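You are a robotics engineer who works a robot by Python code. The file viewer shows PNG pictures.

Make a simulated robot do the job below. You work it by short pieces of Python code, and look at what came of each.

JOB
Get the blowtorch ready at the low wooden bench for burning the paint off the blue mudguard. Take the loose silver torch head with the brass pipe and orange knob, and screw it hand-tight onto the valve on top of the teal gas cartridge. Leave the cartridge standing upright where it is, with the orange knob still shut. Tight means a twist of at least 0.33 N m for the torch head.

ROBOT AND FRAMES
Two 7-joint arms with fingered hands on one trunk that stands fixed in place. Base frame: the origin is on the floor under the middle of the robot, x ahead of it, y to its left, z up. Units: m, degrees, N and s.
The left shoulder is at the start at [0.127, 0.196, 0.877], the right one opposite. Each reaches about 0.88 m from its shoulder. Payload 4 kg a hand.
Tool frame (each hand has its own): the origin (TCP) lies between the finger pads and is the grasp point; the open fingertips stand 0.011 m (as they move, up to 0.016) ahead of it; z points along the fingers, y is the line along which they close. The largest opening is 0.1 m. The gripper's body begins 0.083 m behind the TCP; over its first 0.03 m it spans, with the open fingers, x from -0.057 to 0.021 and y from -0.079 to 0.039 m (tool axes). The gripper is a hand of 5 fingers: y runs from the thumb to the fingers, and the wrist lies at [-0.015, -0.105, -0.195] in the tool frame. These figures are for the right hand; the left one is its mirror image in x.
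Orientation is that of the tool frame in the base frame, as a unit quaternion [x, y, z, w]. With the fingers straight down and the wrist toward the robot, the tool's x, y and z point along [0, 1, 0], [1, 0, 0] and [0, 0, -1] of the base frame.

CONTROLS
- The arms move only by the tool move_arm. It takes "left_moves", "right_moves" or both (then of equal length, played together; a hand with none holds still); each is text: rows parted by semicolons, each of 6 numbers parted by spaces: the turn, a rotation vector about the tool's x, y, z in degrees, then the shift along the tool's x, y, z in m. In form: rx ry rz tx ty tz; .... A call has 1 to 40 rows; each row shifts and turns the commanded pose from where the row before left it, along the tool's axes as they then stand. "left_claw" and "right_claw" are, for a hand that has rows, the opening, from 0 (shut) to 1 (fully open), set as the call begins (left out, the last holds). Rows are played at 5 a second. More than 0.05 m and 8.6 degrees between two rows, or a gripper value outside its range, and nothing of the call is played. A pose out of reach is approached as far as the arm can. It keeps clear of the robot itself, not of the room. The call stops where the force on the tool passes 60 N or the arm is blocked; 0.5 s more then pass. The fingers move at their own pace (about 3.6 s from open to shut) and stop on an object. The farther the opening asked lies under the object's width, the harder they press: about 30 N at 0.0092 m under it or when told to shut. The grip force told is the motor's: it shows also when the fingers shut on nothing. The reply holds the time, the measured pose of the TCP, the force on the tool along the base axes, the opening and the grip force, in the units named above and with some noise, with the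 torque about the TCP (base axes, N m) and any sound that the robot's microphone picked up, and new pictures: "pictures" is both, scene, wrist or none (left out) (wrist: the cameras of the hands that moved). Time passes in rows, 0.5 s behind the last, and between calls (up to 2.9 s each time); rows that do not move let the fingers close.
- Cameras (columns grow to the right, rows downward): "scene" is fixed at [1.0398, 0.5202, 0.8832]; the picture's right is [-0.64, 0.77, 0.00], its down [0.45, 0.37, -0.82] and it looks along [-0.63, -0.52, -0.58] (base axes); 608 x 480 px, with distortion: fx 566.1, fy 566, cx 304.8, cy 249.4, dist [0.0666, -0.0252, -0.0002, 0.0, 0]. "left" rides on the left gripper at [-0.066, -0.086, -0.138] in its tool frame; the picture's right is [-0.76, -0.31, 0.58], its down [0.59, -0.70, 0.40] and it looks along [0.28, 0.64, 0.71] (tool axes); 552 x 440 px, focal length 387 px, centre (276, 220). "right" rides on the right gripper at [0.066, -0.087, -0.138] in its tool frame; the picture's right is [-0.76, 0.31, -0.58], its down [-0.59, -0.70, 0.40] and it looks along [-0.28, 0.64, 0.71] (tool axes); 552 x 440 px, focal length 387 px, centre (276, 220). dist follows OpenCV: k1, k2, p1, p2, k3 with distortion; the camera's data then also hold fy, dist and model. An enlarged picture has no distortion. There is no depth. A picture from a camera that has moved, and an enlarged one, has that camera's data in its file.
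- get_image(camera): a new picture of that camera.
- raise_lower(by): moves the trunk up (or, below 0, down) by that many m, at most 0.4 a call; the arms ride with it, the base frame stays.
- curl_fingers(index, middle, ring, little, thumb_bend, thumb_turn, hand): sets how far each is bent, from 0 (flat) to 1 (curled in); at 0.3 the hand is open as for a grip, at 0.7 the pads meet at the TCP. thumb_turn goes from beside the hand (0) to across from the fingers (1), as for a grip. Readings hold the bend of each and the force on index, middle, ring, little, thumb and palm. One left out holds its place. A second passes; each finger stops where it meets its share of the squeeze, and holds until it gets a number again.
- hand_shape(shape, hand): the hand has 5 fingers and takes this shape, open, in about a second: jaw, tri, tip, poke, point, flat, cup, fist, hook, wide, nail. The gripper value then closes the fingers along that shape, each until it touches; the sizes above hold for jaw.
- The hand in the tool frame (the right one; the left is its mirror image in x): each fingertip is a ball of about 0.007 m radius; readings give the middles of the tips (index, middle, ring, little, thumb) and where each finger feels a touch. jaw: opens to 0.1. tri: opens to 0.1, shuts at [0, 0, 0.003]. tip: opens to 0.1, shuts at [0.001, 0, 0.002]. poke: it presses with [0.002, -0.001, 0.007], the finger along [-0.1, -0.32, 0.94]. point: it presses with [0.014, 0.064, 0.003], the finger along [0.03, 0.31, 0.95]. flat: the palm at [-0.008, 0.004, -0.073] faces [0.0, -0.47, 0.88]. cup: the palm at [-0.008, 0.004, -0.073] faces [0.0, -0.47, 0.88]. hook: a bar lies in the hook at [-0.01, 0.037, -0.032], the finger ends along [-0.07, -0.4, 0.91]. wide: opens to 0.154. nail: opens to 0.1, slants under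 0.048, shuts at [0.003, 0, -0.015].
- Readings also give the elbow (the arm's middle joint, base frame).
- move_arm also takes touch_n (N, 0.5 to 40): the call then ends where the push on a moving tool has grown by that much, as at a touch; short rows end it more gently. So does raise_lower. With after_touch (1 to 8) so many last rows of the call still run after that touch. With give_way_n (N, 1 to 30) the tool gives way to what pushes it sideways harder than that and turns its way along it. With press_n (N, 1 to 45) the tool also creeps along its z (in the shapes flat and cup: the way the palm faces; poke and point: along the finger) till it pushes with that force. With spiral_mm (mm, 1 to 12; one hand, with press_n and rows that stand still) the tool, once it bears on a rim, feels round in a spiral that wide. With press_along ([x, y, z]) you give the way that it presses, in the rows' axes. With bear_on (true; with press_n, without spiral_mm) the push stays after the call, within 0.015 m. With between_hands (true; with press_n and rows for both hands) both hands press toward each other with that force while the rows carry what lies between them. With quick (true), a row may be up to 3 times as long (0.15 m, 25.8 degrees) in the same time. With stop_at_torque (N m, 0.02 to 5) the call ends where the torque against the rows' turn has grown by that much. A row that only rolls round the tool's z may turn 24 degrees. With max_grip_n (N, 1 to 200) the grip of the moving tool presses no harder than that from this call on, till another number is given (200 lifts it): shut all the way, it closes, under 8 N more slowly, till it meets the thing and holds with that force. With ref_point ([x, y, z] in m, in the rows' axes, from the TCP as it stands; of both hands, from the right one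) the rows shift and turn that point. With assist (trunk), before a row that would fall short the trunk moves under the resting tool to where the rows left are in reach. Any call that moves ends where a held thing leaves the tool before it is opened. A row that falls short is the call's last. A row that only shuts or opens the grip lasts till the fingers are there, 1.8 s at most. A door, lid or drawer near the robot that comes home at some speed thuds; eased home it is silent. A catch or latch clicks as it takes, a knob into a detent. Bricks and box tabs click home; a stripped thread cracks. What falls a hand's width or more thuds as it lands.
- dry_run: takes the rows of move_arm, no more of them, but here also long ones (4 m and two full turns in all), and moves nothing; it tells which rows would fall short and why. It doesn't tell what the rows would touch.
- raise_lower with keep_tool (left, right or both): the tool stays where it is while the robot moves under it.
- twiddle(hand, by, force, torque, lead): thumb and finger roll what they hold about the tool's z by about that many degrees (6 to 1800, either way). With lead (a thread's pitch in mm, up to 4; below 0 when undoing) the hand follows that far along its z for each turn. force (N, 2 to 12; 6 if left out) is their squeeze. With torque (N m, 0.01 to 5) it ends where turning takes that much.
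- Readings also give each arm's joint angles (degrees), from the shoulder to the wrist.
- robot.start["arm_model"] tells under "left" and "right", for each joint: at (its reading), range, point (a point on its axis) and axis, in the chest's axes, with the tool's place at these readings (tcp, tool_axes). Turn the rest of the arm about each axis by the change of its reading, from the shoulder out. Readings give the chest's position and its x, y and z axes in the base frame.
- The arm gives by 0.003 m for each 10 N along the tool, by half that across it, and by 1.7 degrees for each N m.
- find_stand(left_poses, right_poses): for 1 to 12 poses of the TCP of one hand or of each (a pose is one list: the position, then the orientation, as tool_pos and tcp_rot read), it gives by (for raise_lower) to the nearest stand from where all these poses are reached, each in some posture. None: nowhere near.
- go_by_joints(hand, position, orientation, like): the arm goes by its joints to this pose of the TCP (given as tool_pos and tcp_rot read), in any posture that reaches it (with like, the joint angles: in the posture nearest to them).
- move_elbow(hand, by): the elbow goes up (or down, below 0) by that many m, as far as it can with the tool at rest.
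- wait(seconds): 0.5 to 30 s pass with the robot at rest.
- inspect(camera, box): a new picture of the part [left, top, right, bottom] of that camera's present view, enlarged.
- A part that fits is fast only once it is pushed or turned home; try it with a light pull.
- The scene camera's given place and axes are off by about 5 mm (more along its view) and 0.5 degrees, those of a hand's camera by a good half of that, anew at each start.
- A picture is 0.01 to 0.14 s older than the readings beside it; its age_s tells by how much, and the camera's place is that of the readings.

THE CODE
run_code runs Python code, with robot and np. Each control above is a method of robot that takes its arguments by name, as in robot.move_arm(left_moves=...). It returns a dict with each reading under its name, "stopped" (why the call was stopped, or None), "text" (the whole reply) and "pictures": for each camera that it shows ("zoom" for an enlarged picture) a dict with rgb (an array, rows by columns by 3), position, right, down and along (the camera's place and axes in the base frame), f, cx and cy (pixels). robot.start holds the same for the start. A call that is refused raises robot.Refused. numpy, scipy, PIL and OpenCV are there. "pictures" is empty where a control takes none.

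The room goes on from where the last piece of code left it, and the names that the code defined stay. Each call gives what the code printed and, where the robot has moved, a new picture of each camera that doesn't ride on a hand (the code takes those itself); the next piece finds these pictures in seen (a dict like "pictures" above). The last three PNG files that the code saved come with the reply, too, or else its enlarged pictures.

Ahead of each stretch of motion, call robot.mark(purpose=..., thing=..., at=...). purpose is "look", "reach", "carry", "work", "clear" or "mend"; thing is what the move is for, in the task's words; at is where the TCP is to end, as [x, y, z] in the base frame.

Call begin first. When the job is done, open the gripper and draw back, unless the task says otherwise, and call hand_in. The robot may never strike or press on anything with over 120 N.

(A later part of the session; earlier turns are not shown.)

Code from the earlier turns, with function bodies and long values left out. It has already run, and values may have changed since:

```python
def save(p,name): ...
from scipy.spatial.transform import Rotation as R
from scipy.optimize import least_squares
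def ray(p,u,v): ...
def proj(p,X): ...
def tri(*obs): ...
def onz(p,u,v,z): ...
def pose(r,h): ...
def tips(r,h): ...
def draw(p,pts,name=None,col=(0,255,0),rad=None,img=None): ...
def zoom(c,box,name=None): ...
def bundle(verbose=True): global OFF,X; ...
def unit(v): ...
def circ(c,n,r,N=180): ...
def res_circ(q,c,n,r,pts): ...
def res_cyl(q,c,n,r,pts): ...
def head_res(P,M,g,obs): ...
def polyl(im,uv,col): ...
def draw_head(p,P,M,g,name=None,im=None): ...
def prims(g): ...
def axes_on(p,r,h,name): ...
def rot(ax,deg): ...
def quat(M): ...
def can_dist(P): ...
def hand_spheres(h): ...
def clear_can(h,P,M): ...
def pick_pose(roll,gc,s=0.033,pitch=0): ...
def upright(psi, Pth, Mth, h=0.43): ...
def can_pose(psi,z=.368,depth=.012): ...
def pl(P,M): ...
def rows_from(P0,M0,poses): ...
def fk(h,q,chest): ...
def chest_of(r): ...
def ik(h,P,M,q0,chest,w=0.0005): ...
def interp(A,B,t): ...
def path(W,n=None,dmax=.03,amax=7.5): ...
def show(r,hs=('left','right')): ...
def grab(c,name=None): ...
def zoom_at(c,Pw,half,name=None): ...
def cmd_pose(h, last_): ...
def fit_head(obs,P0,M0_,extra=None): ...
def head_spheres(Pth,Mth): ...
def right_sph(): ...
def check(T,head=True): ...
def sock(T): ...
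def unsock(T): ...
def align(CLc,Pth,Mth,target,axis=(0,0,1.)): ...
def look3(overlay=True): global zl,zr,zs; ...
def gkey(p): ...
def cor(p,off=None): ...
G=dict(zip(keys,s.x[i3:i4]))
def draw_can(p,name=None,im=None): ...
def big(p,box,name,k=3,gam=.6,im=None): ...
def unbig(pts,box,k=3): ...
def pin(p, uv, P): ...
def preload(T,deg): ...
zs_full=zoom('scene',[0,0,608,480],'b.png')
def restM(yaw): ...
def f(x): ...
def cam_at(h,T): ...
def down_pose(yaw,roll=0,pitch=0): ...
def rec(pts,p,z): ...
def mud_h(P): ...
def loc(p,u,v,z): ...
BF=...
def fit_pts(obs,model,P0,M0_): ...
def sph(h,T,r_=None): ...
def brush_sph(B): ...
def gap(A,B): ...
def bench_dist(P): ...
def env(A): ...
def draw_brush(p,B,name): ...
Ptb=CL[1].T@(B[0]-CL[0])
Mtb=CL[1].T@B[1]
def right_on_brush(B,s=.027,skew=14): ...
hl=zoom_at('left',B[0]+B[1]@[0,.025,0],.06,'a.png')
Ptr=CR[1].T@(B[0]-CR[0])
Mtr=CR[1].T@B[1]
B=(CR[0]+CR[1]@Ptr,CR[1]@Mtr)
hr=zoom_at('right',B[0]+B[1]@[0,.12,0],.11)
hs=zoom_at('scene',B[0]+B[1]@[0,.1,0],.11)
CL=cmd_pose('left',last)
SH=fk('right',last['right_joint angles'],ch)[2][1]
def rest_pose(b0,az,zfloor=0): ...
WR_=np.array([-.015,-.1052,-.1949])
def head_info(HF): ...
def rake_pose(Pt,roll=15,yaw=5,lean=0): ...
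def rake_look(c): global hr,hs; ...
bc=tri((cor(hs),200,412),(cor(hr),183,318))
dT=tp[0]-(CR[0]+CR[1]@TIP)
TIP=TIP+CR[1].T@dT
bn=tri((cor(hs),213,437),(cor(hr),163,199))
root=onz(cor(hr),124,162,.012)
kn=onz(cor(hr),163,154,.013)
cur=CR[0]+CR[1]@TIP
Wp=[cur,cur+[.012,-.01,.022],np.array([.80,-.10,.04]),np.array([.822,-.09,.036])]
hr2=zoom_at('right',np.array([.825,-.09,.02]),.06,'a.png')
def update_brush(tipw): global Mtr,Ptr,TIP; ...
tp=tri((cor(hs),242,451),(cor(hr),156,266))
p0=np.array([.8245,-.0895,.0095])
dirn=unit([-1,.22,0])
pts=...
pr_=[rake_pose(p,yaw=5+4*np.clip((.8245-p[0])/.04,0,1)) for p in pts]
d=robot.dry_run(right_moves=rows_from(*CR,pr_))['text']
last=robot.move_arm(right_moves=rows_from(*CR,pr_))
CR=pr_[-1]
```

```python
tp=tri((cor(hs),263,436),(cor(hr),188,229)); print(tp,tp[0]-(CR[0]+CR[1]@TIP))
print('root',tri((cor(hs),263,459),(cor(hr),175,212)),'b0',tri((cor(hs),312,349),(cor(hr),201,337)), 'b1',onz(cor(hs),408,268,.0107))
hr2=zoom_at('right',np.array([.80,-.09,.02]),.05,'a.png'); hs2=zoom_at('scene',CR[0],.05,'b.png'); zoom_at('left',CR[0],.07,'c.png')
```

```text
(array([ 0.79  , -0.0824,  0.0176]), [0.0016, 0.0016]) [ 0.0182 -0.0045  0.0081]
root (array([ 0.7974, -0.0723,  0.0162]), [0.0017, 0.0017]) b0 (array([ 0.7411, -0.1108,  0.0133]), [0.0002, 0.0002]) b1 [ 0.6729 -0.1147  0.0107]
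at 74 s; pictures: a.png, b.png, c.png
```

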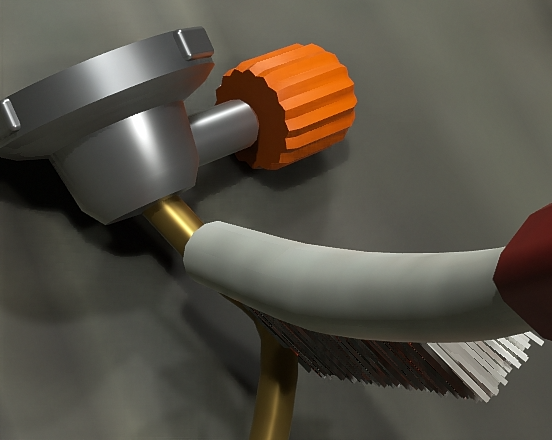

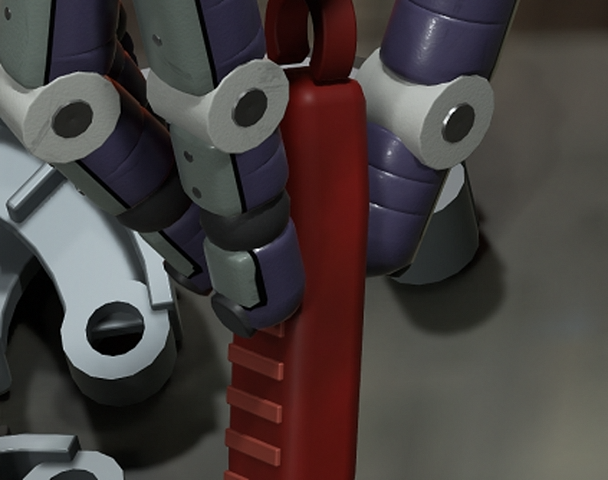

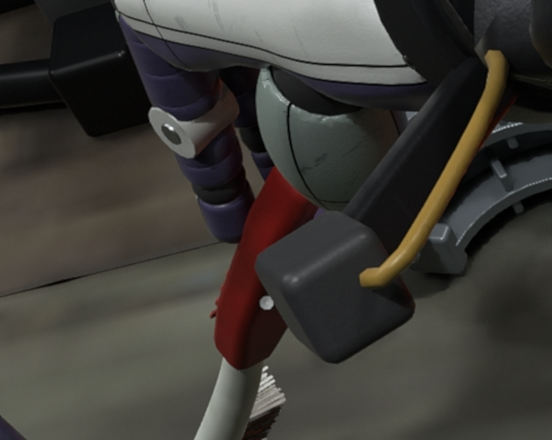

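```python
update_brush(tp[0])
def rake_auto(Pt,roll=12,yaw=5,dmax=.652,maxlean=22):
    best=None
    for lean in np.arange(0,maxlean+.01,.25):
        T=rake_pose(Pt,roll,yaw,lean)
        if best is None or np.linalg.norm(T[0]+T[1]@WR_-SH)<=dmax: best=(T,lean)
    return best
for p in([.806,-.085,.004],[.78,-.08,0],[.75,-.08,0],[.72,-.08,0],[.69,-.08,0],[.66,-.08,0]):
    for yaw in (5,9,13):
        T,ln=rake_auto(p,yaw=yaw); print(p,yaw,ln,env(sph('right',T)),(T[1]@Mtr[:,1]).round(2),(T[0]+T[1]@(Ptr+Mtr@BF['br1'])).round(3))
```

```text
TIP [0.0342 0.0299 0.1713]
[0.806, -0.085, 0.004] 5 12.5 [0.093 0.198 0.068] [ 0.27  0.25 -0.93] [ 0.804 -0.112  0.003]
[0.806, -0.085, 0.004] 9 10.0 [0.117 0.218 0.073] [ 0.29  0.32 -0.9 ] [ 0.806 -0.112  0.001]
[0.806, -0.085, 0.004] 13 3.75 [0.146 0.237 0.069] [ 0.36  0.4  -0.84] [ 0.807 -0.112 -0.001]
[0.78, -0.08, 0] 5 17.0 [0.085 0.193 0.072] [ 0.18  0.23 -0.96] [ 0.779 -0.107 -0.   ]
[0.78, -0.08, 0] 9 15.25 [0.108 0.213 0.08 ] [ 0.18  0.29 -0.94] [ 0.78  -0.107 -0.002]
[0.78, -0.08, 0] 13 12.25 [0.134 0.233 0.084] [ 0.21  0.37 -0.91] [ 0.781 -0.107 -0.004]
[0.75, -0.08, 0] 5 22.0 [0.08  0.191 0.08 ] [ 0.07  0.21 -0.98] [ 0.749 -0.107  0.   ]
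[0.75, -0.08, 0] 9 20.75 [0.102 0.211 0.089] [ 0.07  0.27 -0.96] [ 0.75  -0.107 -0.001]
[0.75, -0.08, 0] 13 18.5 [0.126 0.231 0.096] [ 0.08  0.33 -0.94] [ 0.751 -0.107 -0.003]
[0.72, -0.08, 0] 5 22.0 [0.075 0.182 0.073] [ 0.04  0.2  -0.98] [ 0.72  -0.107  0.   ]
[0.72, -0.08, 0] 9 22.0 [0.097 0.204 0.084] [ 0.02  0.26 -0.97] [ 0.721 -0.107 -0.001]
[0.72, -0.08, 0] 13 22.0 [0.119 0.225 0.096] [ 0.    0.31 -0.95] [ 0.722 -0.107 -0.003]
[0.69, -0.08, 0] 5 22.0 [0.073 0.175 0.069] [ 0.02  0.2  -0.98] [ 0.69  -0.107  0.001]
[0.69, -0.08, 0] 9 22.0 [0.095 0.197 0.078] [-0.    0.25 -0.97] [ 0.691 -0.107 -0.001]
[0.69, -0.08, 0] 13 22.0 [0.117 0.219 0.088] [-0.03  0.31 -0.95] [ 0.692 -0.107 -0.002]
[0.66, -0.08, 0] 5 22.0 [0.075 0.169 0.067] [-0.01  0.19 -0.98] [ 0.66  -0.107  0.001]
[0.66, -0.08, 0] 9 22.0 [0.096 0.192 0.073] [-0.03  0.25 -0.97] [ 0.661 -0.107 -0.001]
[0.66, -0.08, 0] 13 22.0 [0.117 0.214 0.082] [-0.05  0.3  -0.95] [ 0.662 -0.107 -0.002]
at 74 s; pictures: none, as the robot has not moved
```

```python
T,ln=rake_auto([.806,-.086,.004],roll=8,yaw=2); print(ln)
Ta=(T[0]+[0,0,.027],T[1]); mid=(CR[0]+[0.004,0,.008],CR[1])
def tipf(T): return (T[0]+T[1]@TIP,T[1])
def untip(T): return (T[0]-T[1]@TIP,T[1])
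pr_=[untip(t) for t in path([tipf(CR),(tipf(CR)[0]+[.005,-.001,.01],interp(CR,Ta,.3)[1]),tipf(Ta)],n=6)]; print(np.array([env(sph('right',T)) for T in pr_]).min(0))
d=robot.dry_run(right_moves=rows_from(*CR,pr_+[T]))['text']; print(d); assert d.startswith('every')
robot.mark(purpose='mend',thing='silver torch head',at=[float(v) for v in pr_[-1][0]])
last=robot.move_arm(right_moves=rows_from(*CR,pr_)); show(last,['right']); CR=pr_[-1]
rake_look([.78,-.09,.02]); hr2=zoom_at('right',np.array([.80,-.09,.02]),.06,'a.png')
```

```text
13.25
[0.076 0.187 0.041]
every row is in reach
right fingertips at the last pose, as now bent (base frame): [[0.77, -0.111, 0.17], [0.768, -0.13, 0.171], [0.766, -0.144, 0.173], [0.767, -0.16, 0.186], [0.745, -0.117, 0.167]]
t 75.8 stopped None {"right joints allow a turn about the tool's z of": [40.0, -20.0], 'trunk travel left (down, up)': [0.0, 0.747], 'chest position': [0.1408, -0.0007, 0.8036]}
{'tool_pos': [0.7598, -0.1167, 0.199], 'tcp_rot': [0.703, 0.71, 0.026, 0.041], 'force': [0.2, -1.0, 0.2], 'torque': [-0.01, -0.02, -0.02], 'opening': 0.0044, 'grip_force': 16.4, 'shape': 'jaw', 'bend': [0.68, 0.7, 0.7, 0.71, 0.66, 1.0], 'finger forces': [7.0, 8.2, 0.0, 0.0, 15.5, 0.1], 'fingertips': [[0.0058, 0.0097, 0.0036], [-0.0131, 0.0075, 0.0025], [-0.0274, 0.0064, 0.0016], [-0.0435, 0.0083, -0.0125], [-0.0014, -0.014, 0.0041]], 'touch': [[0.0063, 0.0048, 0.0037], [-0.0132, 0.0032, 0.0038], None, None, [-0.0009, -0.0091, 0.003]], 'joint angles': [60.2, 7.0, -36.7, 45.4, -2.5, -33.2, 38.1], 'elbow': [0.3636, -0.2202, 0.5144]}
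at 76 s; pictures: scene, b.png, c.png, a.png
```

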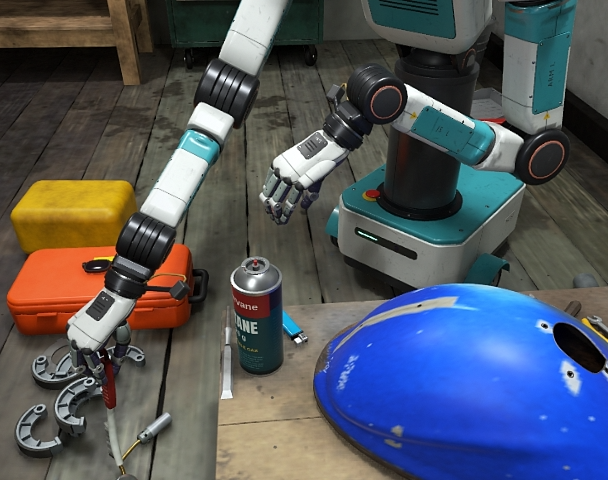

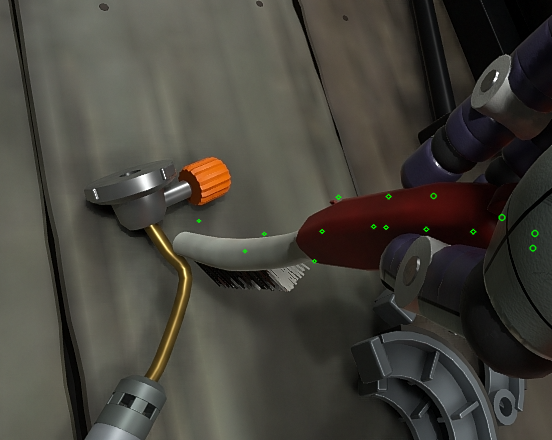

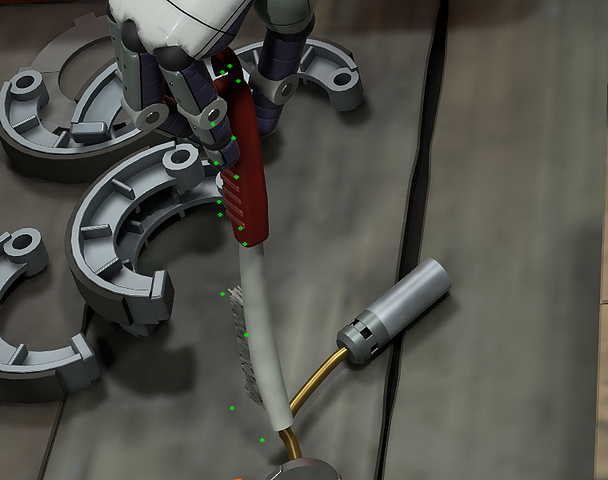

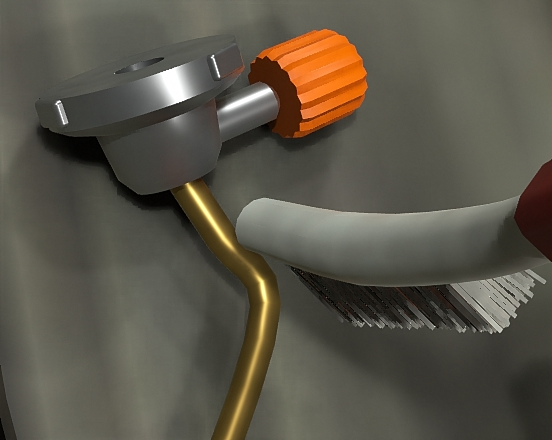

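```python
tp=tri((cor(hs),282,429),(cor(hr),178,243)); print(tp); update_brush(tp[0])
root=onz(cor(hr2),188,187,.0115); bend=onz(cor(hr2),260,283,.0115); print(root,bend,onz(cor(hr2),292,136,.012))
p0=np.array([root[0]+.0075,root[1]-.0095,.0045]); dirn=unit([-1,0.03,0])
pts=[p0+[-.003,0,.022],p0+[0,0,.014],p0+[0,0,.005],p0]+[p0+dirn*d-[0,0,min(d*.08,.0015)] for d in(.005,.012,.02,.029,.038,.047,.056,.065,.074,.083,.09,.094)]
res_=[rake_auto(p,roll=8,yaw=2,maxlean=21) for p in pts]; res_[0]=(rake_pose(pts[0],8,2,res_[3][1]),0); res_[1]=(rake_pose(pts[1],8,2,res_[3][1]),0); res_[2]=(rake_pose(pts[2],8,2,res_[3][1]),0)
pr_=[r_[0] for r_ in res_]; print([r_[1] for r_ in res_],np.array([env(sph('right',T)) for T in pr_]).min(0),[(T[1]@Mtr[:,1]).round(2) for T in pr_[3::4]])
d=robot.dry_run(right_moves=rows_from(*CR,pr_))['text']; print(d); assert d.startswith('every')
robot.mark(purpose='mend',thing='silver torch head',at=[float(v) for v in pr_[-1][0]])
last=robot.move_arm(right_moves=rows_from(*CR,pr_)); show(last,['right']); CR=pr_[-1]
rake_look([.71,-.09,.02]); hr2=zoom_at('right',np.array([.73,-.09,.02]),.07,'a.png')
```

```text
(array([ 0.794 , -0.0853,  0.0267]), [0.0011, 0.0011])
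TIP [0.0352 0.0175 0.1743]
[ 0.7997 -0.0714  0.0115] [ 0.7902 -0.0958  0.0115] [ 0.8223 -0.0837  0.012 ]
[0, 0, 0, np.float64(12.5), np.float64(13.75), np.float64(15.0), np.float64(16.5), np.float64(18.25), np.float64(19.75), np.float64(21.0), np.float64(21.0), np.float64(21.0), np.float64(21.0), np.float64(21.0), np.float64(21.0), np.float64(21.0)] [0.057 0.161 0.053] [array([ 0.24,  0.19, -0.95]), array([ 0.13,  0.17, -0.98]), array([ 0.05,  0.15, -0.99]), array([ 0.03,  0.15, -0.99])]
every row is in reach
right fingertips at the last pose, as now bent (base frame): [[0.719, -0.097, 0.176], [0.719, -0.116, 0.177], [0.718, -0.13, 0.18], [0.722, -0.145, 0.194], [0.696, -0.105, 0.177]]
t 79.5 stopped None {"right joints allow a turn about the tool's z of": [50.0, -50.0], 'trunk travel left (down, up)': [0.0, 0.747], 'chest position': [0.1408, -0.0007, 0.8037]}
{'tool_pos': [0.7098, -0.1023, 0.1803], 'tcp_rot': [0.684, 0.728, -0.047, -0.004], 'force': [0.5, -0.6, -0.3], 'torque': [-0.01, -0.07, 0.0], 'opening': 0.0045, 'grip_force': 15.5, 'shape': 'jaw', 'bend': [0.68, 0.69, 0.7, 0.71, 0.66, 1.0], 'finger forces': [5.9, 9.0, 0.0, 0.1, 14.6, 0.0], 'fingertips': [[0.0048, 0.0108, 0.0031], [-0.011, 0.0084, 0.0046], [-0.0274, 0.0064, 0.0016], [-0.0435, 0.0083, -0.0125], [-0.0014, -0.014, 0.0041]], 'touch': [[0.006, 0.0051, 0.003], [-0.0111, 0.0041, 0.0036], None, None, [-0.0022, -0.009, 0.0032]], 'joint angles': [57.8, 7.9, -39.6, 50.6, 4.6, -43.6, 31.7], 'elbow': [0.348, -0.2248, 0.508]}
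at 79 s; pictures: scene, b.png, c.png, a.png
```

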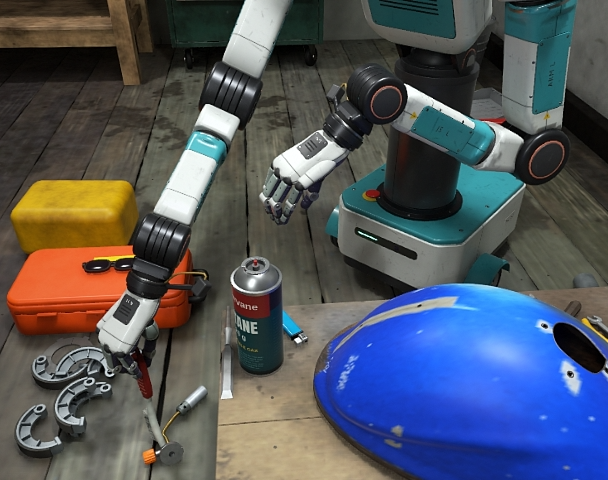

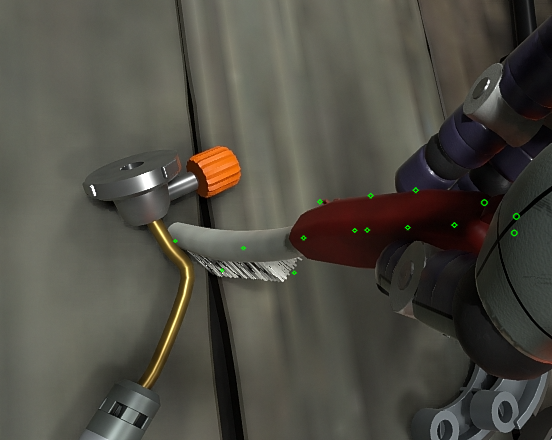

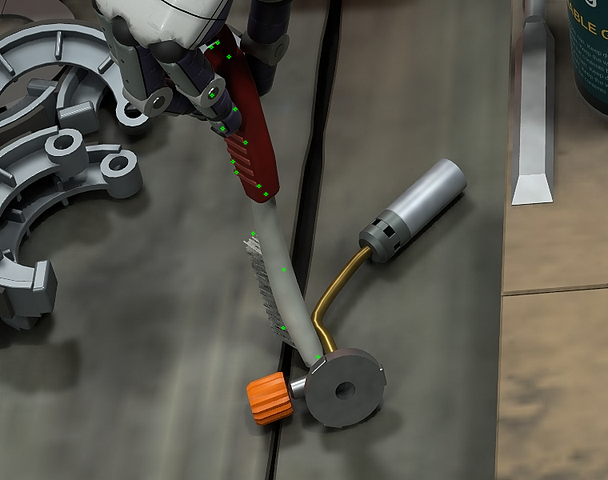

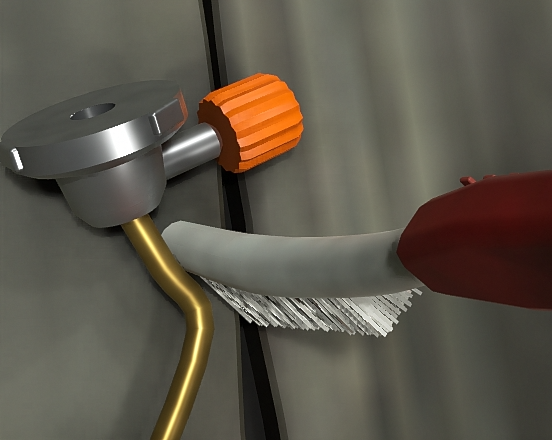

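```python
lf4=grab('left','a.png'); zleg=zoom('left',[280,340,405,440],'b.png'); rf=grab('right','c.png')
print('base',onz(cor(zs_full),345,268,0.03),onz(cor(zs_full),340,195,0.2),onz(cor(zs_full),462,240,0.2))
print('box handle',onz(cor(zs_full),208,272,0.06),onz(cor(zs_full),203,302,0.06),onz(cor(zs_full),190,322,0.0))
print('flange',onz(cor(hs),345,390,.02),onz(cor(hs),385,385,.02),'b1',onz(cor(hs),455,175,.0107),'b0',onz(cor(hs),373,240,.0107))
for z_ in (0,.1,.2): print(onz(cor(lf4),335,385,z_),onz(cor(lf4),335,420,z_))
```

```text
base [ 0.1176 -0.1155  0.03  ] [ 0.0797 -0.1671  0.2   ] [0.0651 0.1421 0.2   ]
box handle [ 0.3678 -0.3306  0.06  ] [ 0.4475 -0.2595  0.06  ] [ 0.4698 -0.2873  0.    ]
flange [ 0.7234 -0.0402  0.02  ] [ 0.7086 -0.0269  0.02  ] b1 [ 0.5892 -0.1081  0.0107] b0 [ 0.6489 -0.1085  0.0107]
[ 0.5867  0.04   -0.    ] [0.5548 0.0715 0.    ]
[0.5423 0.0317 0.1   ] [0.5162 0.0575 0.1   ]
[0.498  0.0235 0.2   ] [0.4777 0.0435 0.2   ]
at 79 s; pictures: a.png, b.png, c.png
```

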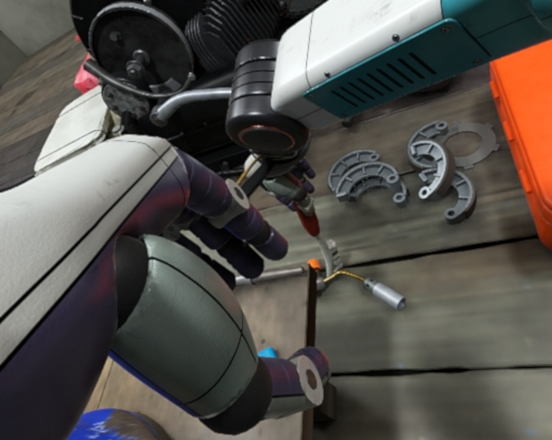

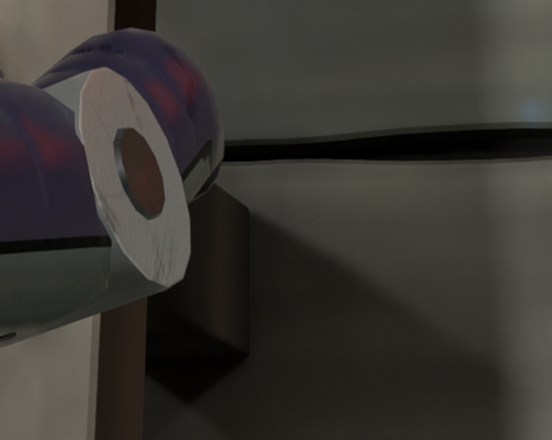

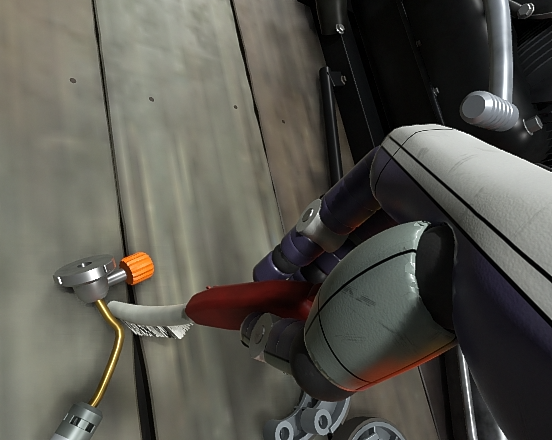

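```python
tgt=(CR[0]+np.array([-.215,-.008,0]),CR[1]); pr_=path([CR,tgt],dmax=.013)
cs=np.array([env(sph('right',T)) for T in pr_]).min(0); print(len(pr_),cs,[round(gap(sph('left',CL),sph('right',T)),3) for T in pr_])
d=robot.dry_run(right_moves=rows_from(*CR,pr_))['text']; print(d)
```

```text
19 [0.058 0.152 0.036] [0.109, 0.103, 0.093, 0.084, 0.076, 0.068, 0.061, 0.055, 0.05, 0.046, 0.043, 0.043, 0.043, 0.045, 0.049, 0.05, 0.053, 0.055, 0.055]
every row is in reach
right fingertips at the last pose, as now bent (base frame): [[0.505, -0.106, 0.176], [0.505, -0.123, 0.176], [0.503, -0.138, 0.18], [0.507, -0.153, 0.194], [0.481, -0.114, 0.177]]
at 79 s; pictures: scene
```

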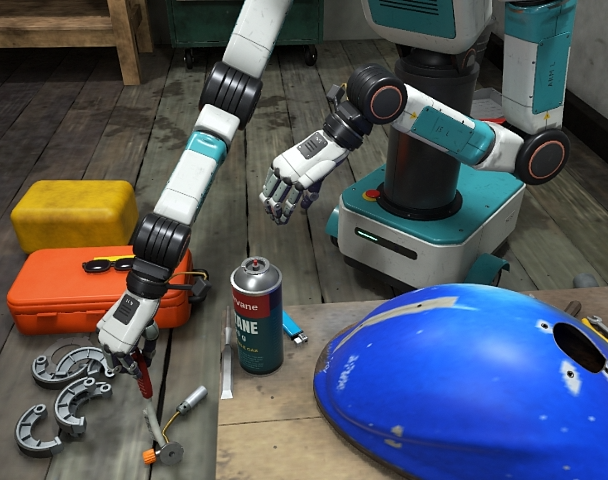

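```python
robot.mark(purpose='mend',thing='silver torch head',at=[float(v) for v in pr_[-1][0]])
last=robot.move_arm(right_moves=rows_from(*CR,pr_)); show(last); CR=pr_[-1]
rf=grab('right','a.png'); lf5=grab('left','b.png'); hr2=zoom_at('right',np.array([.5,-.09,.02]),.08,'c.png')
```

```text
t 83.6 stopped None {"right joints allow a turn about the tool's z of": [50.0, -230.0], 'trunk travel left (down, up)': [0.0, 0.747], 'chest position': [0.1408, -0.0007, 0.8036]}
{'tool_pos': [0.4506, -0.0006, 0.4082], 'tcp_rot': [0.823, 0.559, -0.048, 0.084], 'force': [-0.3, -0.2, -1.1], 'torque': [-0.01, 0.02, 0.03], 'opening': 0.046, 'grip_force': 0.1, 'shape': 'jaw', 'bend': [0.52, 0.52, 0.52, 0.53, 0.52, 1.0], 'finger forces': [0.1, 0.0, 0.0, 0.0, 0.0, 0.1], 'fingertips': [[-0.0051, 0.03, 0.0039], [0.0106, 0.0299, 0.0033], [0.027, 0.0303, -0.0005], [0.0416, 0.0303, -0.0118], [-0.0002, -0.0304, 0.0029]], 'joint angles': [15.6, 10.8, -29.8, 136.4, 3.3, -77.1, 14.9], 'elbow': [0.1118, 0.2439, 0.4589]}
{'tool_pos': [0.4965, -0.1114, 0.1805], 'tcp_rot': [0.684, 0.728, -0.048, -0.002], 'force': [1.2, 0.3, 0.5], 'torque': [-0.02, -0.04, -0.04], 'opening': 0.0065, 'grip_force': 16.5, 'shape': 'jaw', 'bend': [0.67, 0.69, 0.7, 0.71, 0.66, 1.0], 'finger forces': [6.5, 9.1, 0.0, 0.0, 15.4, 0.1], 'fingertips': [[0.0061, 0.0106, 0.0032], [-0.0112, 0.0089, 0.0028], [-0.0274, 0.0064, 0.0016], [-0.0435, 0.0083, -0.0125], [0.0005, -0.0128, 0.0024]], 'touch': [[0.0055, 0.0068, 0.003], [-0.0096, 0.0038, 0.0044], None, None, [0.0, -0.0082, 0.0025]], 'joint angles': [24.9, 22.5, -39.4, 96.7, -10.4, -56.6, 44.6], 'elbow': [0.1659, -0.3122, 0.4704]}
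at 84 s; pictures: scene, a.png, b.png, c.png
```

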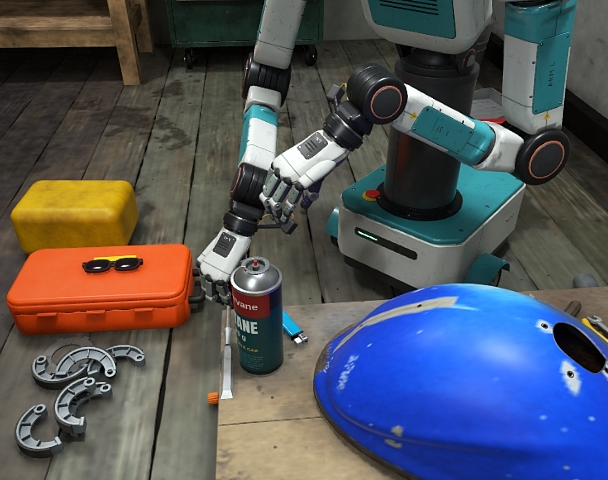

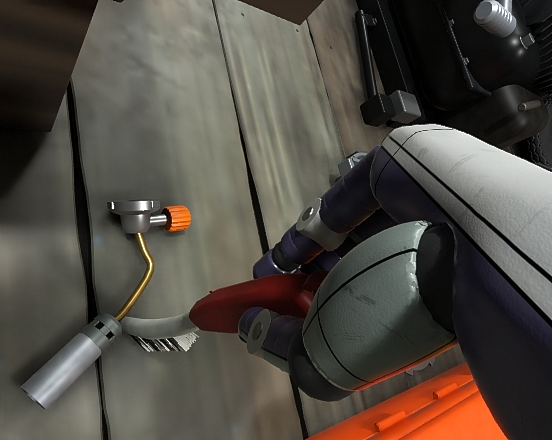

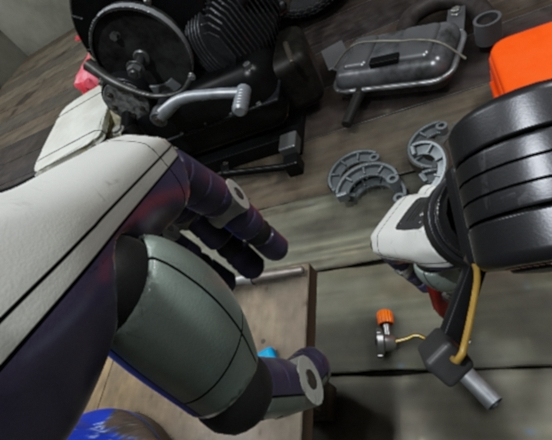

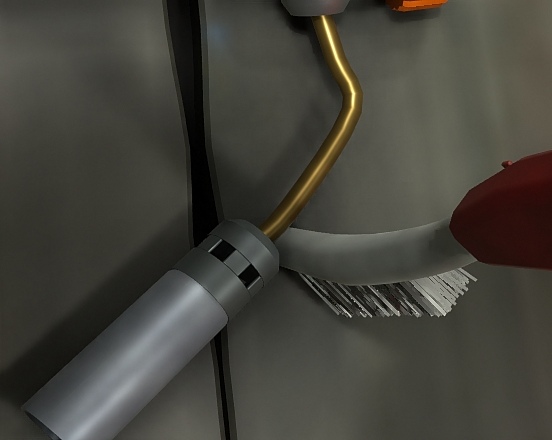

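```python
def fit_burner(obs,c0,az0,z=.0107,w=1):
    def f(x):
        c=x[:3]; d=np.array([np.cos(x[3]),np.sin(x[3]),0]); out=[[(c[2]-z)*w]]
        for p,n,pts in obs:
            q=cor(p); out.append(res_cyl(q,c,d,G['rb'],pts) if n=='bur' else res_circ(q,c+(G['L']*d if n=='b1' else 0),d,G['rb'],pts))
        return np.concatenate(out)/.0003
    s=least_squares(f,[*c0,np.radians(az0)],x_scale=[.001,.001,.001,.01],loss='soft_l1'); print(s.x[:3],np.degrees(s.x[3]),s.cost)
    return s.x[:3],np.array([np.cos(s.x[3]),np.sin(s.x[3]),0])
FB0,FD=fit_burner([(hr2,'bur',[(30,399),(170,270),(110,425),(225,322)]),(hr2,'b1',[(23,406),(45,428)]),(hr2,'b0',[(226,221),(255,238),(276,273)])],[.5,-.08,.011],160)
print('flange',onz(cor(rf),133,207,.02),'knob',onz(cor(rf),177,218,.012),'bend',onz(cor(rf),150,266,.012),'tip',tipf(CR)[0])
def floor_pick(b0,d,s=.012,roll=0):
    z=np.array([0,0,-1.]); M=np.stack([d,np.cross(z,d),z],1)@rot([1,0,0],roll)
    return b0+s*d-M@[0,0,.002],M
for dx in (0,.03,.06):
    T=floor_pick(FB0+FD*dx,FD); print(dx,T[0],np.linalg.norm(T[0]+T[1]@WR_-SH),env(sph('right',T)))
```

```text
[ 0.492  -0.0902  0.0107] 169.8557639852124 9.7338173262035
flange [ 0.573  -0.0454  0.02  ] knob [ 0.5965 -0.0797  0.012 ] bend [ 0.5459 -0.0869  0.012 ] tip [ 0.4983 -0.0861  0.003 ]
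0 [ 0.4802 -0.0881  0.0127] 0.667237843161332 [0.121 0.24  0.03 ]
0.03 [ 0.4507 -0.0828  0.0127] 0.6537166983427304 [0.134 0.24  0.047]
0.06 [ 0.4211 -0.0775  0.0127] 0.6413148244330974 [0.151 0.241 0.064]
at 84 s; pictures: none, as the robot has not moved
```

```python
tgt=(CR[0]+.06*np.array([np.cos(np.radians(163)),np.sin(np.radians(163)),0]),CR[1]); pr_=path([CR,tgt],dmax=.01)
cs=np.array([env(sph('right',T)) for T in pr_]).min(0); print(len(pr_),cs,[round(gap(sph('left',CL),sph('right',T)),3) for T in pr_])
d=robot.dry_run(right_moves=rows_from(*CR,pr_))['text']; assert d.startswith('every')
robot.mark(purpose='mend',thing='silver torch head',at=[float(v) for v in pr_[-1][0]])
last=robot.move_arm(right_moves=rows_from(*CR,pr_)); show(last,['right']); CR=pr_[-1]
rf=grab('right','a.png'); lf5=grab('left','b.png'); hr2=zoom_at('right',np.array([.44,-.06,.02]),.09,'c.png')
```

```text
8 [0.155 0.191 0.059] [0.056, 0.056, 0.058, 0.062, 0.065, 0.07, 0.074, 0.075]
t 85.7 stopped None {"right joints allow a turn about the tool's z of": [60.0, -210.0], 'trunk travel left (down, up)': [0.0, 0.747], 'chest position': [0.1407, -0.0007, 0.8036]}
{'tool_pos': [0.4366, -0.0939, 0.1809], 'tcp_rot': [0.684, 0.728, -0.048, -0.002], 'force': [0.5, 0.5, 0.2], 'torque': [-0.03, 0.02, -0.02], 'opening': 0.006, 'grip_force': 15.8, 'shape': 'jaw', 'bend': [0.67, 0.67, 0.7, 0.71, 0.66, 1.0], 'finger forces': [5.8, 8.8, 0.0, 0.1, 14.3, 0.0], 'fingertips': [[0.0061, 0.0106, 0.0032], [-0.0093, 0.0095, 0.0044], [-0.0274, 0.0064, 0.0016], [-0.0435, 0.0083, -0.0125], [0.0005, -0.0128, 0.0024]], 'touch': [[0.0061, 0.0056, 0.0027], [-0.009, 0.0048, 0.004], None, None, [-0.0013, -0.0094, 0.0032]], 'joint angles': [16.8, 21.9, -40.2, 102.6, -17.8, -57.7, 47.8], 'elbow': [0.1164, -0.3036, 0.4679]}
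at 86 s; pictures: scene, a.png, b.png, c.png
```

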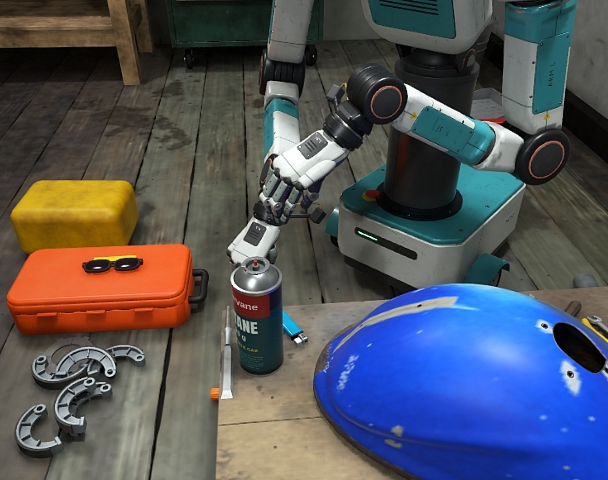

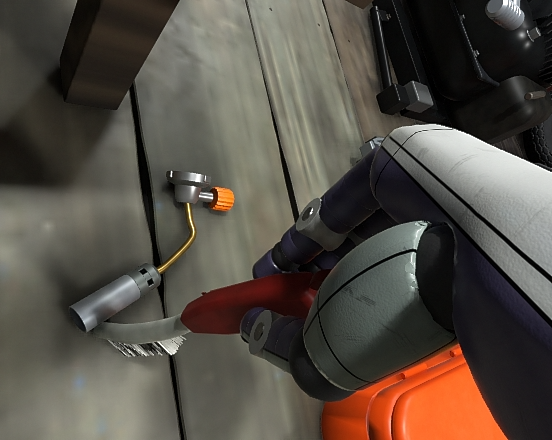

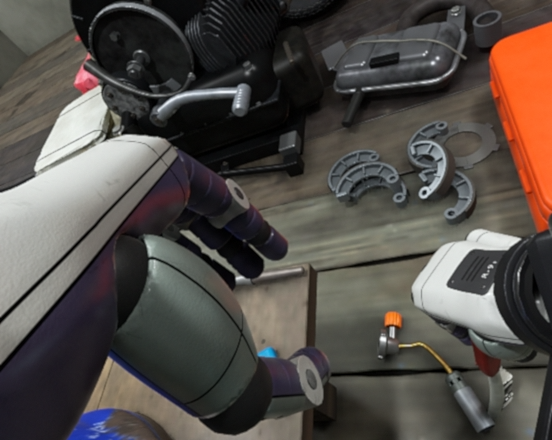

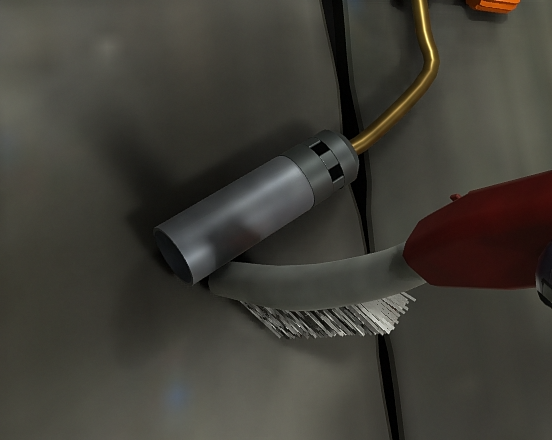

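```python
FB0,FD=fit_burner([(hr2,'bur',[(165,222),(280,156),(205,278),(310,209)]),(hr2,'b1',[(154,232),(172,240),(192,268),(194,283),(170,268)]),(hr2,'b0',[(326,129),(345,150),(355,178)])],[.49,-.07,.011],155)
print('flange',onz(cor(rf),187,180,.02),'knob',onz(cor(rf),223,199,.012),'bend',onz(cor(rf),194,235,.012),'root',onz(cor(rf),188,204,.012),'tip',tipf(CR)[0])
for roll in (0,-5,5):
    T=floor_pick(FB0,FD,roll=roll); print(roll,T[0],np.linalg.norm(T[0]+T[1]@WR_-SH),env(sph('right',T)))
T=floor_pick(FB0,FD)
print(robot.dry_run(right_moves=rows_from(*CR,[(T[0]+[0,0,.1],T[1]),(T[0]+[0,0,.02],T[1]),(T[0]+[0,0,.005],T[1]),T,(T[0]-[0,0,.004],T[1]),(T[0]-[0,0,.008],T[1]),(T[0]-[0,0,.02],T[1])]))['text'])
for ang in (-10,-20,-30):
    Q=rot([0,0,1],ang); c=np.array([.57,-.065,0]); T=floor_pick(c+Q@(FB0-c),Q@FD); print(ang,T[0],np.linalg.norm(T[0]+T[1]@WR_-SH),env(sph('right',T)))
```

```text
[ 0.4803 -0.0729  0.0107] 159.90265894723169 6.226249184006011
flange [ 0.5679 -0.0449  0.02  ] knob [ 0.5857 -0.0839  0.012 ] bend [ 0.5336 -0.0818  0.012 ] root [ 0.5543 -0.0602  0.012 ] tip [ 0.4409 -0.0686  0.003 ]
0 [ 0.469  -0.0687  0.0127] 0.65415894935335 [0.116 0.227 0.027]
-5 [ 0.469  -0.0689  0.0127] 0.6601849287529782 [0.119 0.232 0.03 ]
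5 [ 0.4691 -0.0686  0.0127] 0.6501658667213462 [0.113 0.223 0.024]
right hand would fall short: row 7 (row 7: the arm is stretched; short by 0.009 m and 0.0 degrees; no clear posture reaches the last pose from here; with assist the robot looks for a place from which the rows are in reach)
right fingertips at the last pose, as now bent (base frame): [[0.468, -0.057, -0.011], [0.481, -0.064, -0.012], [0.497, -0.074, -0.009], [0.513, -0.077, 0.004], [0.465, -0.082, -0.011]]
-10 [ 0.4699 -0.0511  0.0127] 0.6481840505833141 [0.107 0.214 0.019]
-20 [ 0.4738 -0.034   0.0127] 0.6453996778051938 [0.098 0.202 0.01 ]
-30 [ 0.4807 -0.0177  0.0127] 0.6459318172360469 [ 0.086  0.191 -0.002]
at 86 s; pictures: scene
```

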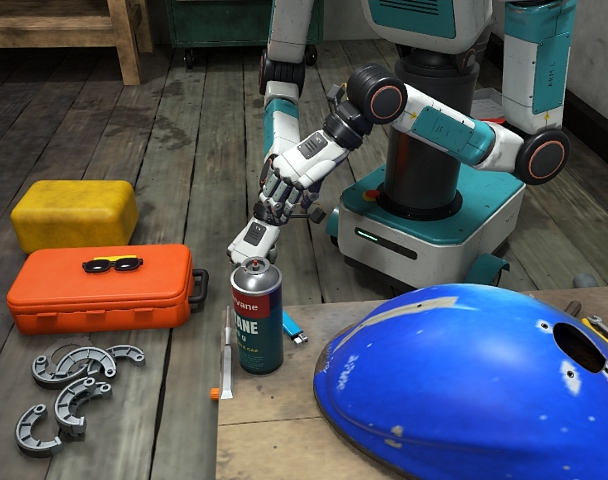

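```python
Bt=(CL[0]+CL[1]@Ptb,CL[1]@Mtb)
def right_for_brush(B): M=B[1]@Mtr.T; return B[0]-M@Ptr,M
Tg=right_for_brush(Bt); Tu=(Tg[0]+[0,-.004,-.032],Tg[1])
W=[CR,(CR[0]+[0,-.035,.035],CR[1]),(np.array([.43,-.2,.32]),interp(CR,Tu,.5)[1]),(Tu[0]+[-.015,-.08,-.003],interp(CR,Tu,.93)[1]),Tu]
pr_=path(W,dmax=.024,amax=7)
cs=np.array([np.r_[env(brush_sph((b_[0]+b_[1]@Ptr,b_[1]@Mtr))),env(sph('right',b_)),gap(sph('left',CL),sph('right',b_)),gap(brush_sph((b_[0]+b_[1]@Ptr,b_[1]@Mtr)),sph('left',CL))] for b_ in pr_]); print(len(pr_),cs.min(0))
d=robot.dry_run(right_moves=rows_from(*CR,pr_+[Tg]))['text']; print(d); assert d.startswith('every') and cs.min()>.015
robot.mark(purpose='mend',thing='wire brush, back to its place',at=[float(v) for v in Tu[0]])
last=robot.move_arm(right_moves=rows_from(*CR,pr_)); show(last); CR=pr_[-1]; print(CR[0],CL[0])
B=(CR[0]+CR[1]@Ptr,CR[1]@Mtr)
hl=zoom_at('left',B[0]+B[1]@[0,.05,0],.06); hr=zoom_at('right',B[0]+B[1]@[0,.12,0],.11); hs=zoom_at('scene',B[0]+B[1]@[0,.1,0],.11); draw_brush(hl,B,'a.png');draw_brush(hr,B,'b.png');draw_brush(hs,B,'c.png')
```

```text
22 [0.075  0.048  0.052  0.163  0.21   0.089  0.0136 0.0245]
every row is in reach
right fingertips at the last pose, as now bent (base frame): [[0.431, -0.035, 0.422], [0.445, -0.041, 0.423], [0.459, -0.053, 0.422], [0.467, -0.07, 0.43], [0.437, -0.045, 0.4]]
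Traceback (most recent call last):
  File "code77", line 8, in <module>
    d=robot.dry_run(right_moves=rows_from(*CR,pr_+[Tg]))['text']; print(d); assert d.startswith('every') and cs.min()>.015
                                                                                   ^^^^^^^^^^^^^^^^^^^^^^^^^^^^^^^^^^^^^^^
AssertionError
at 86 s; pictures: scene
```

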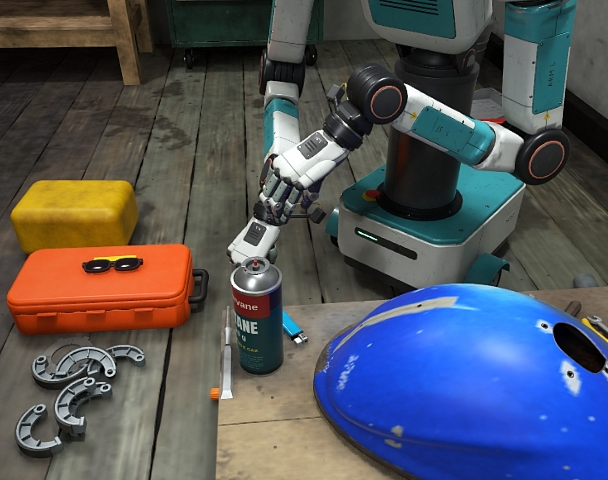

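```python
print(cs[:,6].round(3))
robot.mark(purpose='mend',thing='wire brush, back to its place',at=[float(v) for v in Tu[0]])
last=robot.move_arm(right_moves=rows_from(*CR,pr_)); show(last); CR=pr_[-1]; print(CR[0],CL[0])
B=(CR[0]+CR[1]@Ptr,CR[1]@Mtr)
hl=zoom_at('left',B[0]+B[1]@[0,.05,0],.06); hr=zoom_at('right',B[0]+B[1]@[0,.12,0],.11); hs=zoom_at('scene',B[0]+B[1]@[0,.1,0],.11); draw_brush(hl,B,'a.png');draw_brush(hr,B,'b.png');draw_brush(hs,B,'c.png')
```

```text
[0.074 0.072 0.072 0.084 0.112 0.131 0.141 0.151 0.155 0.158 0.159 0.155 0.146 0.137 0.126 0.114 0.099 0.081 0.06  0.037 0.021 0.014]
t 90.4 stopped None {"right joints allow a turn about the tool's z of": [210.0, -190.0], 'trunk travel left (down, up)': [0.0, 0.747], 'chest position': [0.1407, 0.0013, 0.8036]}
{'tool_pos': [0.4506, -0.0006, 0.4083], 'tcp_rot': [0.823, 0.559, -0.048, 0.084], 'force': [-0.4, 0.7, 0.2], 'torque': [0.0, -0.02, -0.02], 'opening': 0.046, 'grip_force': 0.1, 'shape': 'jaw', 'bend': [0.52, 0.52, 0.52, 0.53, 0.52, 1.0], 'finger forces': [0.0, 0.0, 0.1, 0.0, 0.1, 0.0], 'fingertips': [[-0.0051, 0.03, 0.0039], [0.0106, 0.0299, 0.0033], [0.027, 0.0303, -0.0005], [0.0416, 0.0303, -0.0118], [-0.0002, -0.0304, 0.0029]], 'joint angles': [15.5, 10.8, -29.8, 136.3, 3.3, -77.0, 14.9], 'elbow': [0.1118, 0.2439, 0.4589]}
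{'tool_pos': [0.4371, -0.0447, 0.3796], 'tcp_rot': [0.141, 0.784, 0.572, 0.194], 'force': [-0.4, 0.5, 0.4], 'torque': [-0.06, 0.02, 0.01], 'opening': 0.0061, 'grip_force': 16.3, 'shape': 'jaw', 'bend': [0.67, 0.67, 0.7, 0.71, 0.66, 1.0], 'finger forces': [5.4, 9.1, 0.1, 0.1, 14.9, 0.1], 'fingertips': [[0.0059, 0.0102, 0.0028], [-0.0094, 0.0106, 0.005], [-0.0268, 0.0052, 0.0008], [-0.0435, 0.0083, -0.0125], [-0.0017, -0.013, 0.0024]], 'touch': [[0.0057, 0.0053, 0.0032], [-0.0092, 0.0058, 0.0047], None, None, [-0.0023, -0.0084, 0.0038]], 'joint angles': [11.2, 26.7, -21.0, 91.7, -29.5, 62.6, 38.2], 'elbow': [0.0968, -0.3392, 0.4898]}
[ 0.4344 -0.0469  0.3808] [ 0.4498 -0.0001  0.4084]
at 90 s; pictures: scene, a.png, b.png, c.png
```

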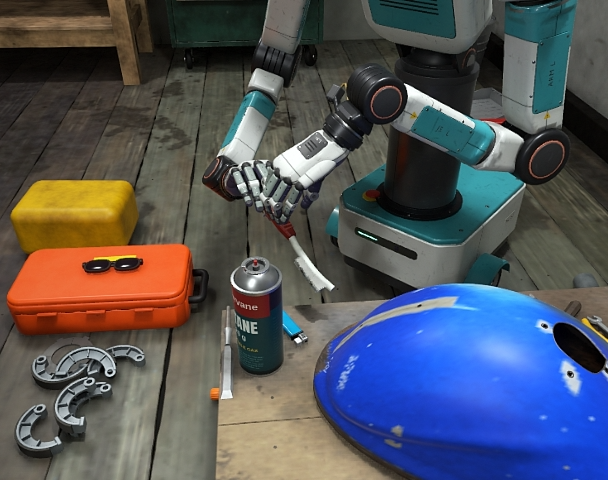

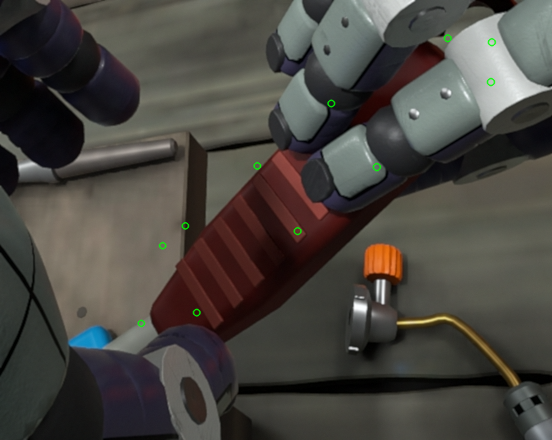

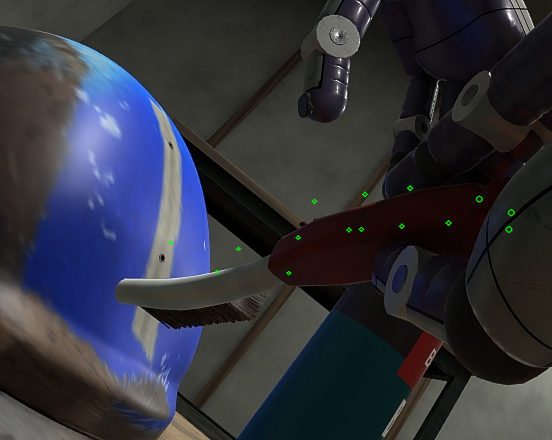

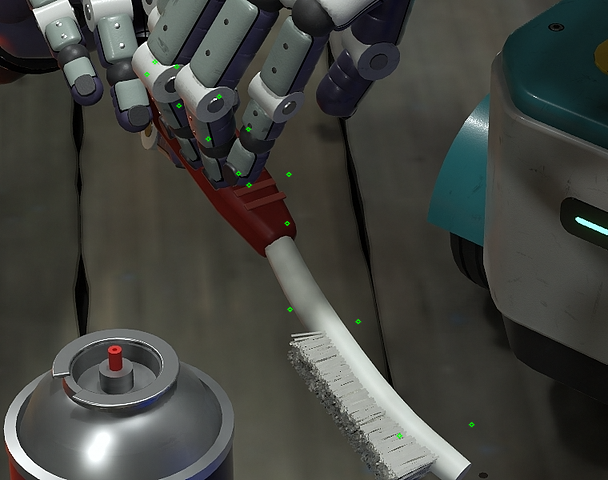

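```python
B=fit_pts([(hl,'r8a',179,264),(hl,'r8b',216,325),(hl,'r7a',202,240),(hl,'r4a',264,172),(hl,'r4b',302,238),(hr,'tip',121,293),(hs,'tip',463,474),(hs,'br2',293,347),(hs,'neck',280,249)],BF,*B)
Ptr=CR[1].T@(B[0]-CR[0]); Mtr=CR[1].T@B[1]; print(Ptr,Mtr)
Tg=right_for_brush(Bt); pr_=path([CR,(Tg[0]-[0,0,.018],Tg[1]),Tg],n=7)
print(gap(sph('left',CL),sph('right',Tg)),Tg[0]-CR[0])
robot.mark(purpose='mend',thing='wire brush, back to its place',at=[float(v) for v in Tg[0]])
last=robot.move_arm(right_moves=rows_from(*CR,pr_)); CR=pr_[-1]; print(last['stopped'],last['left_finger forces'],last['right_finger forces'])
hl=zoom_at('left',Bt[0]+Bt[1]@[0,.05,0],.06); hr=zoom_at('right',Bt[0]+Bt[1]@[0,.08,0],.08); draw_brush(hl,Bt,'a.png');draw_brush(hr,Bt,'b.png')
```

```text
cost 10.3 18 [0.0008 0.0004 0.0008] [0.5813 1.9818 0.7492]
[-0.0106 -0.003  -0.021 ] [[-0.9681  0.2503  0.0087]
 [-0.0035 -0.048   0.9988]
 [ 0.2504  0.967   0.0473]]
0.02460969441255571 [-0.0022  0.0038  0.0348]
None [0.1, 0.0, 0.1, 0.0, 0.0, 0.0] [6.7, 8.1, 0.1, 0.0, 15.3, 0.0]
at 92 s; pictures: scene, a.png, b.png
```

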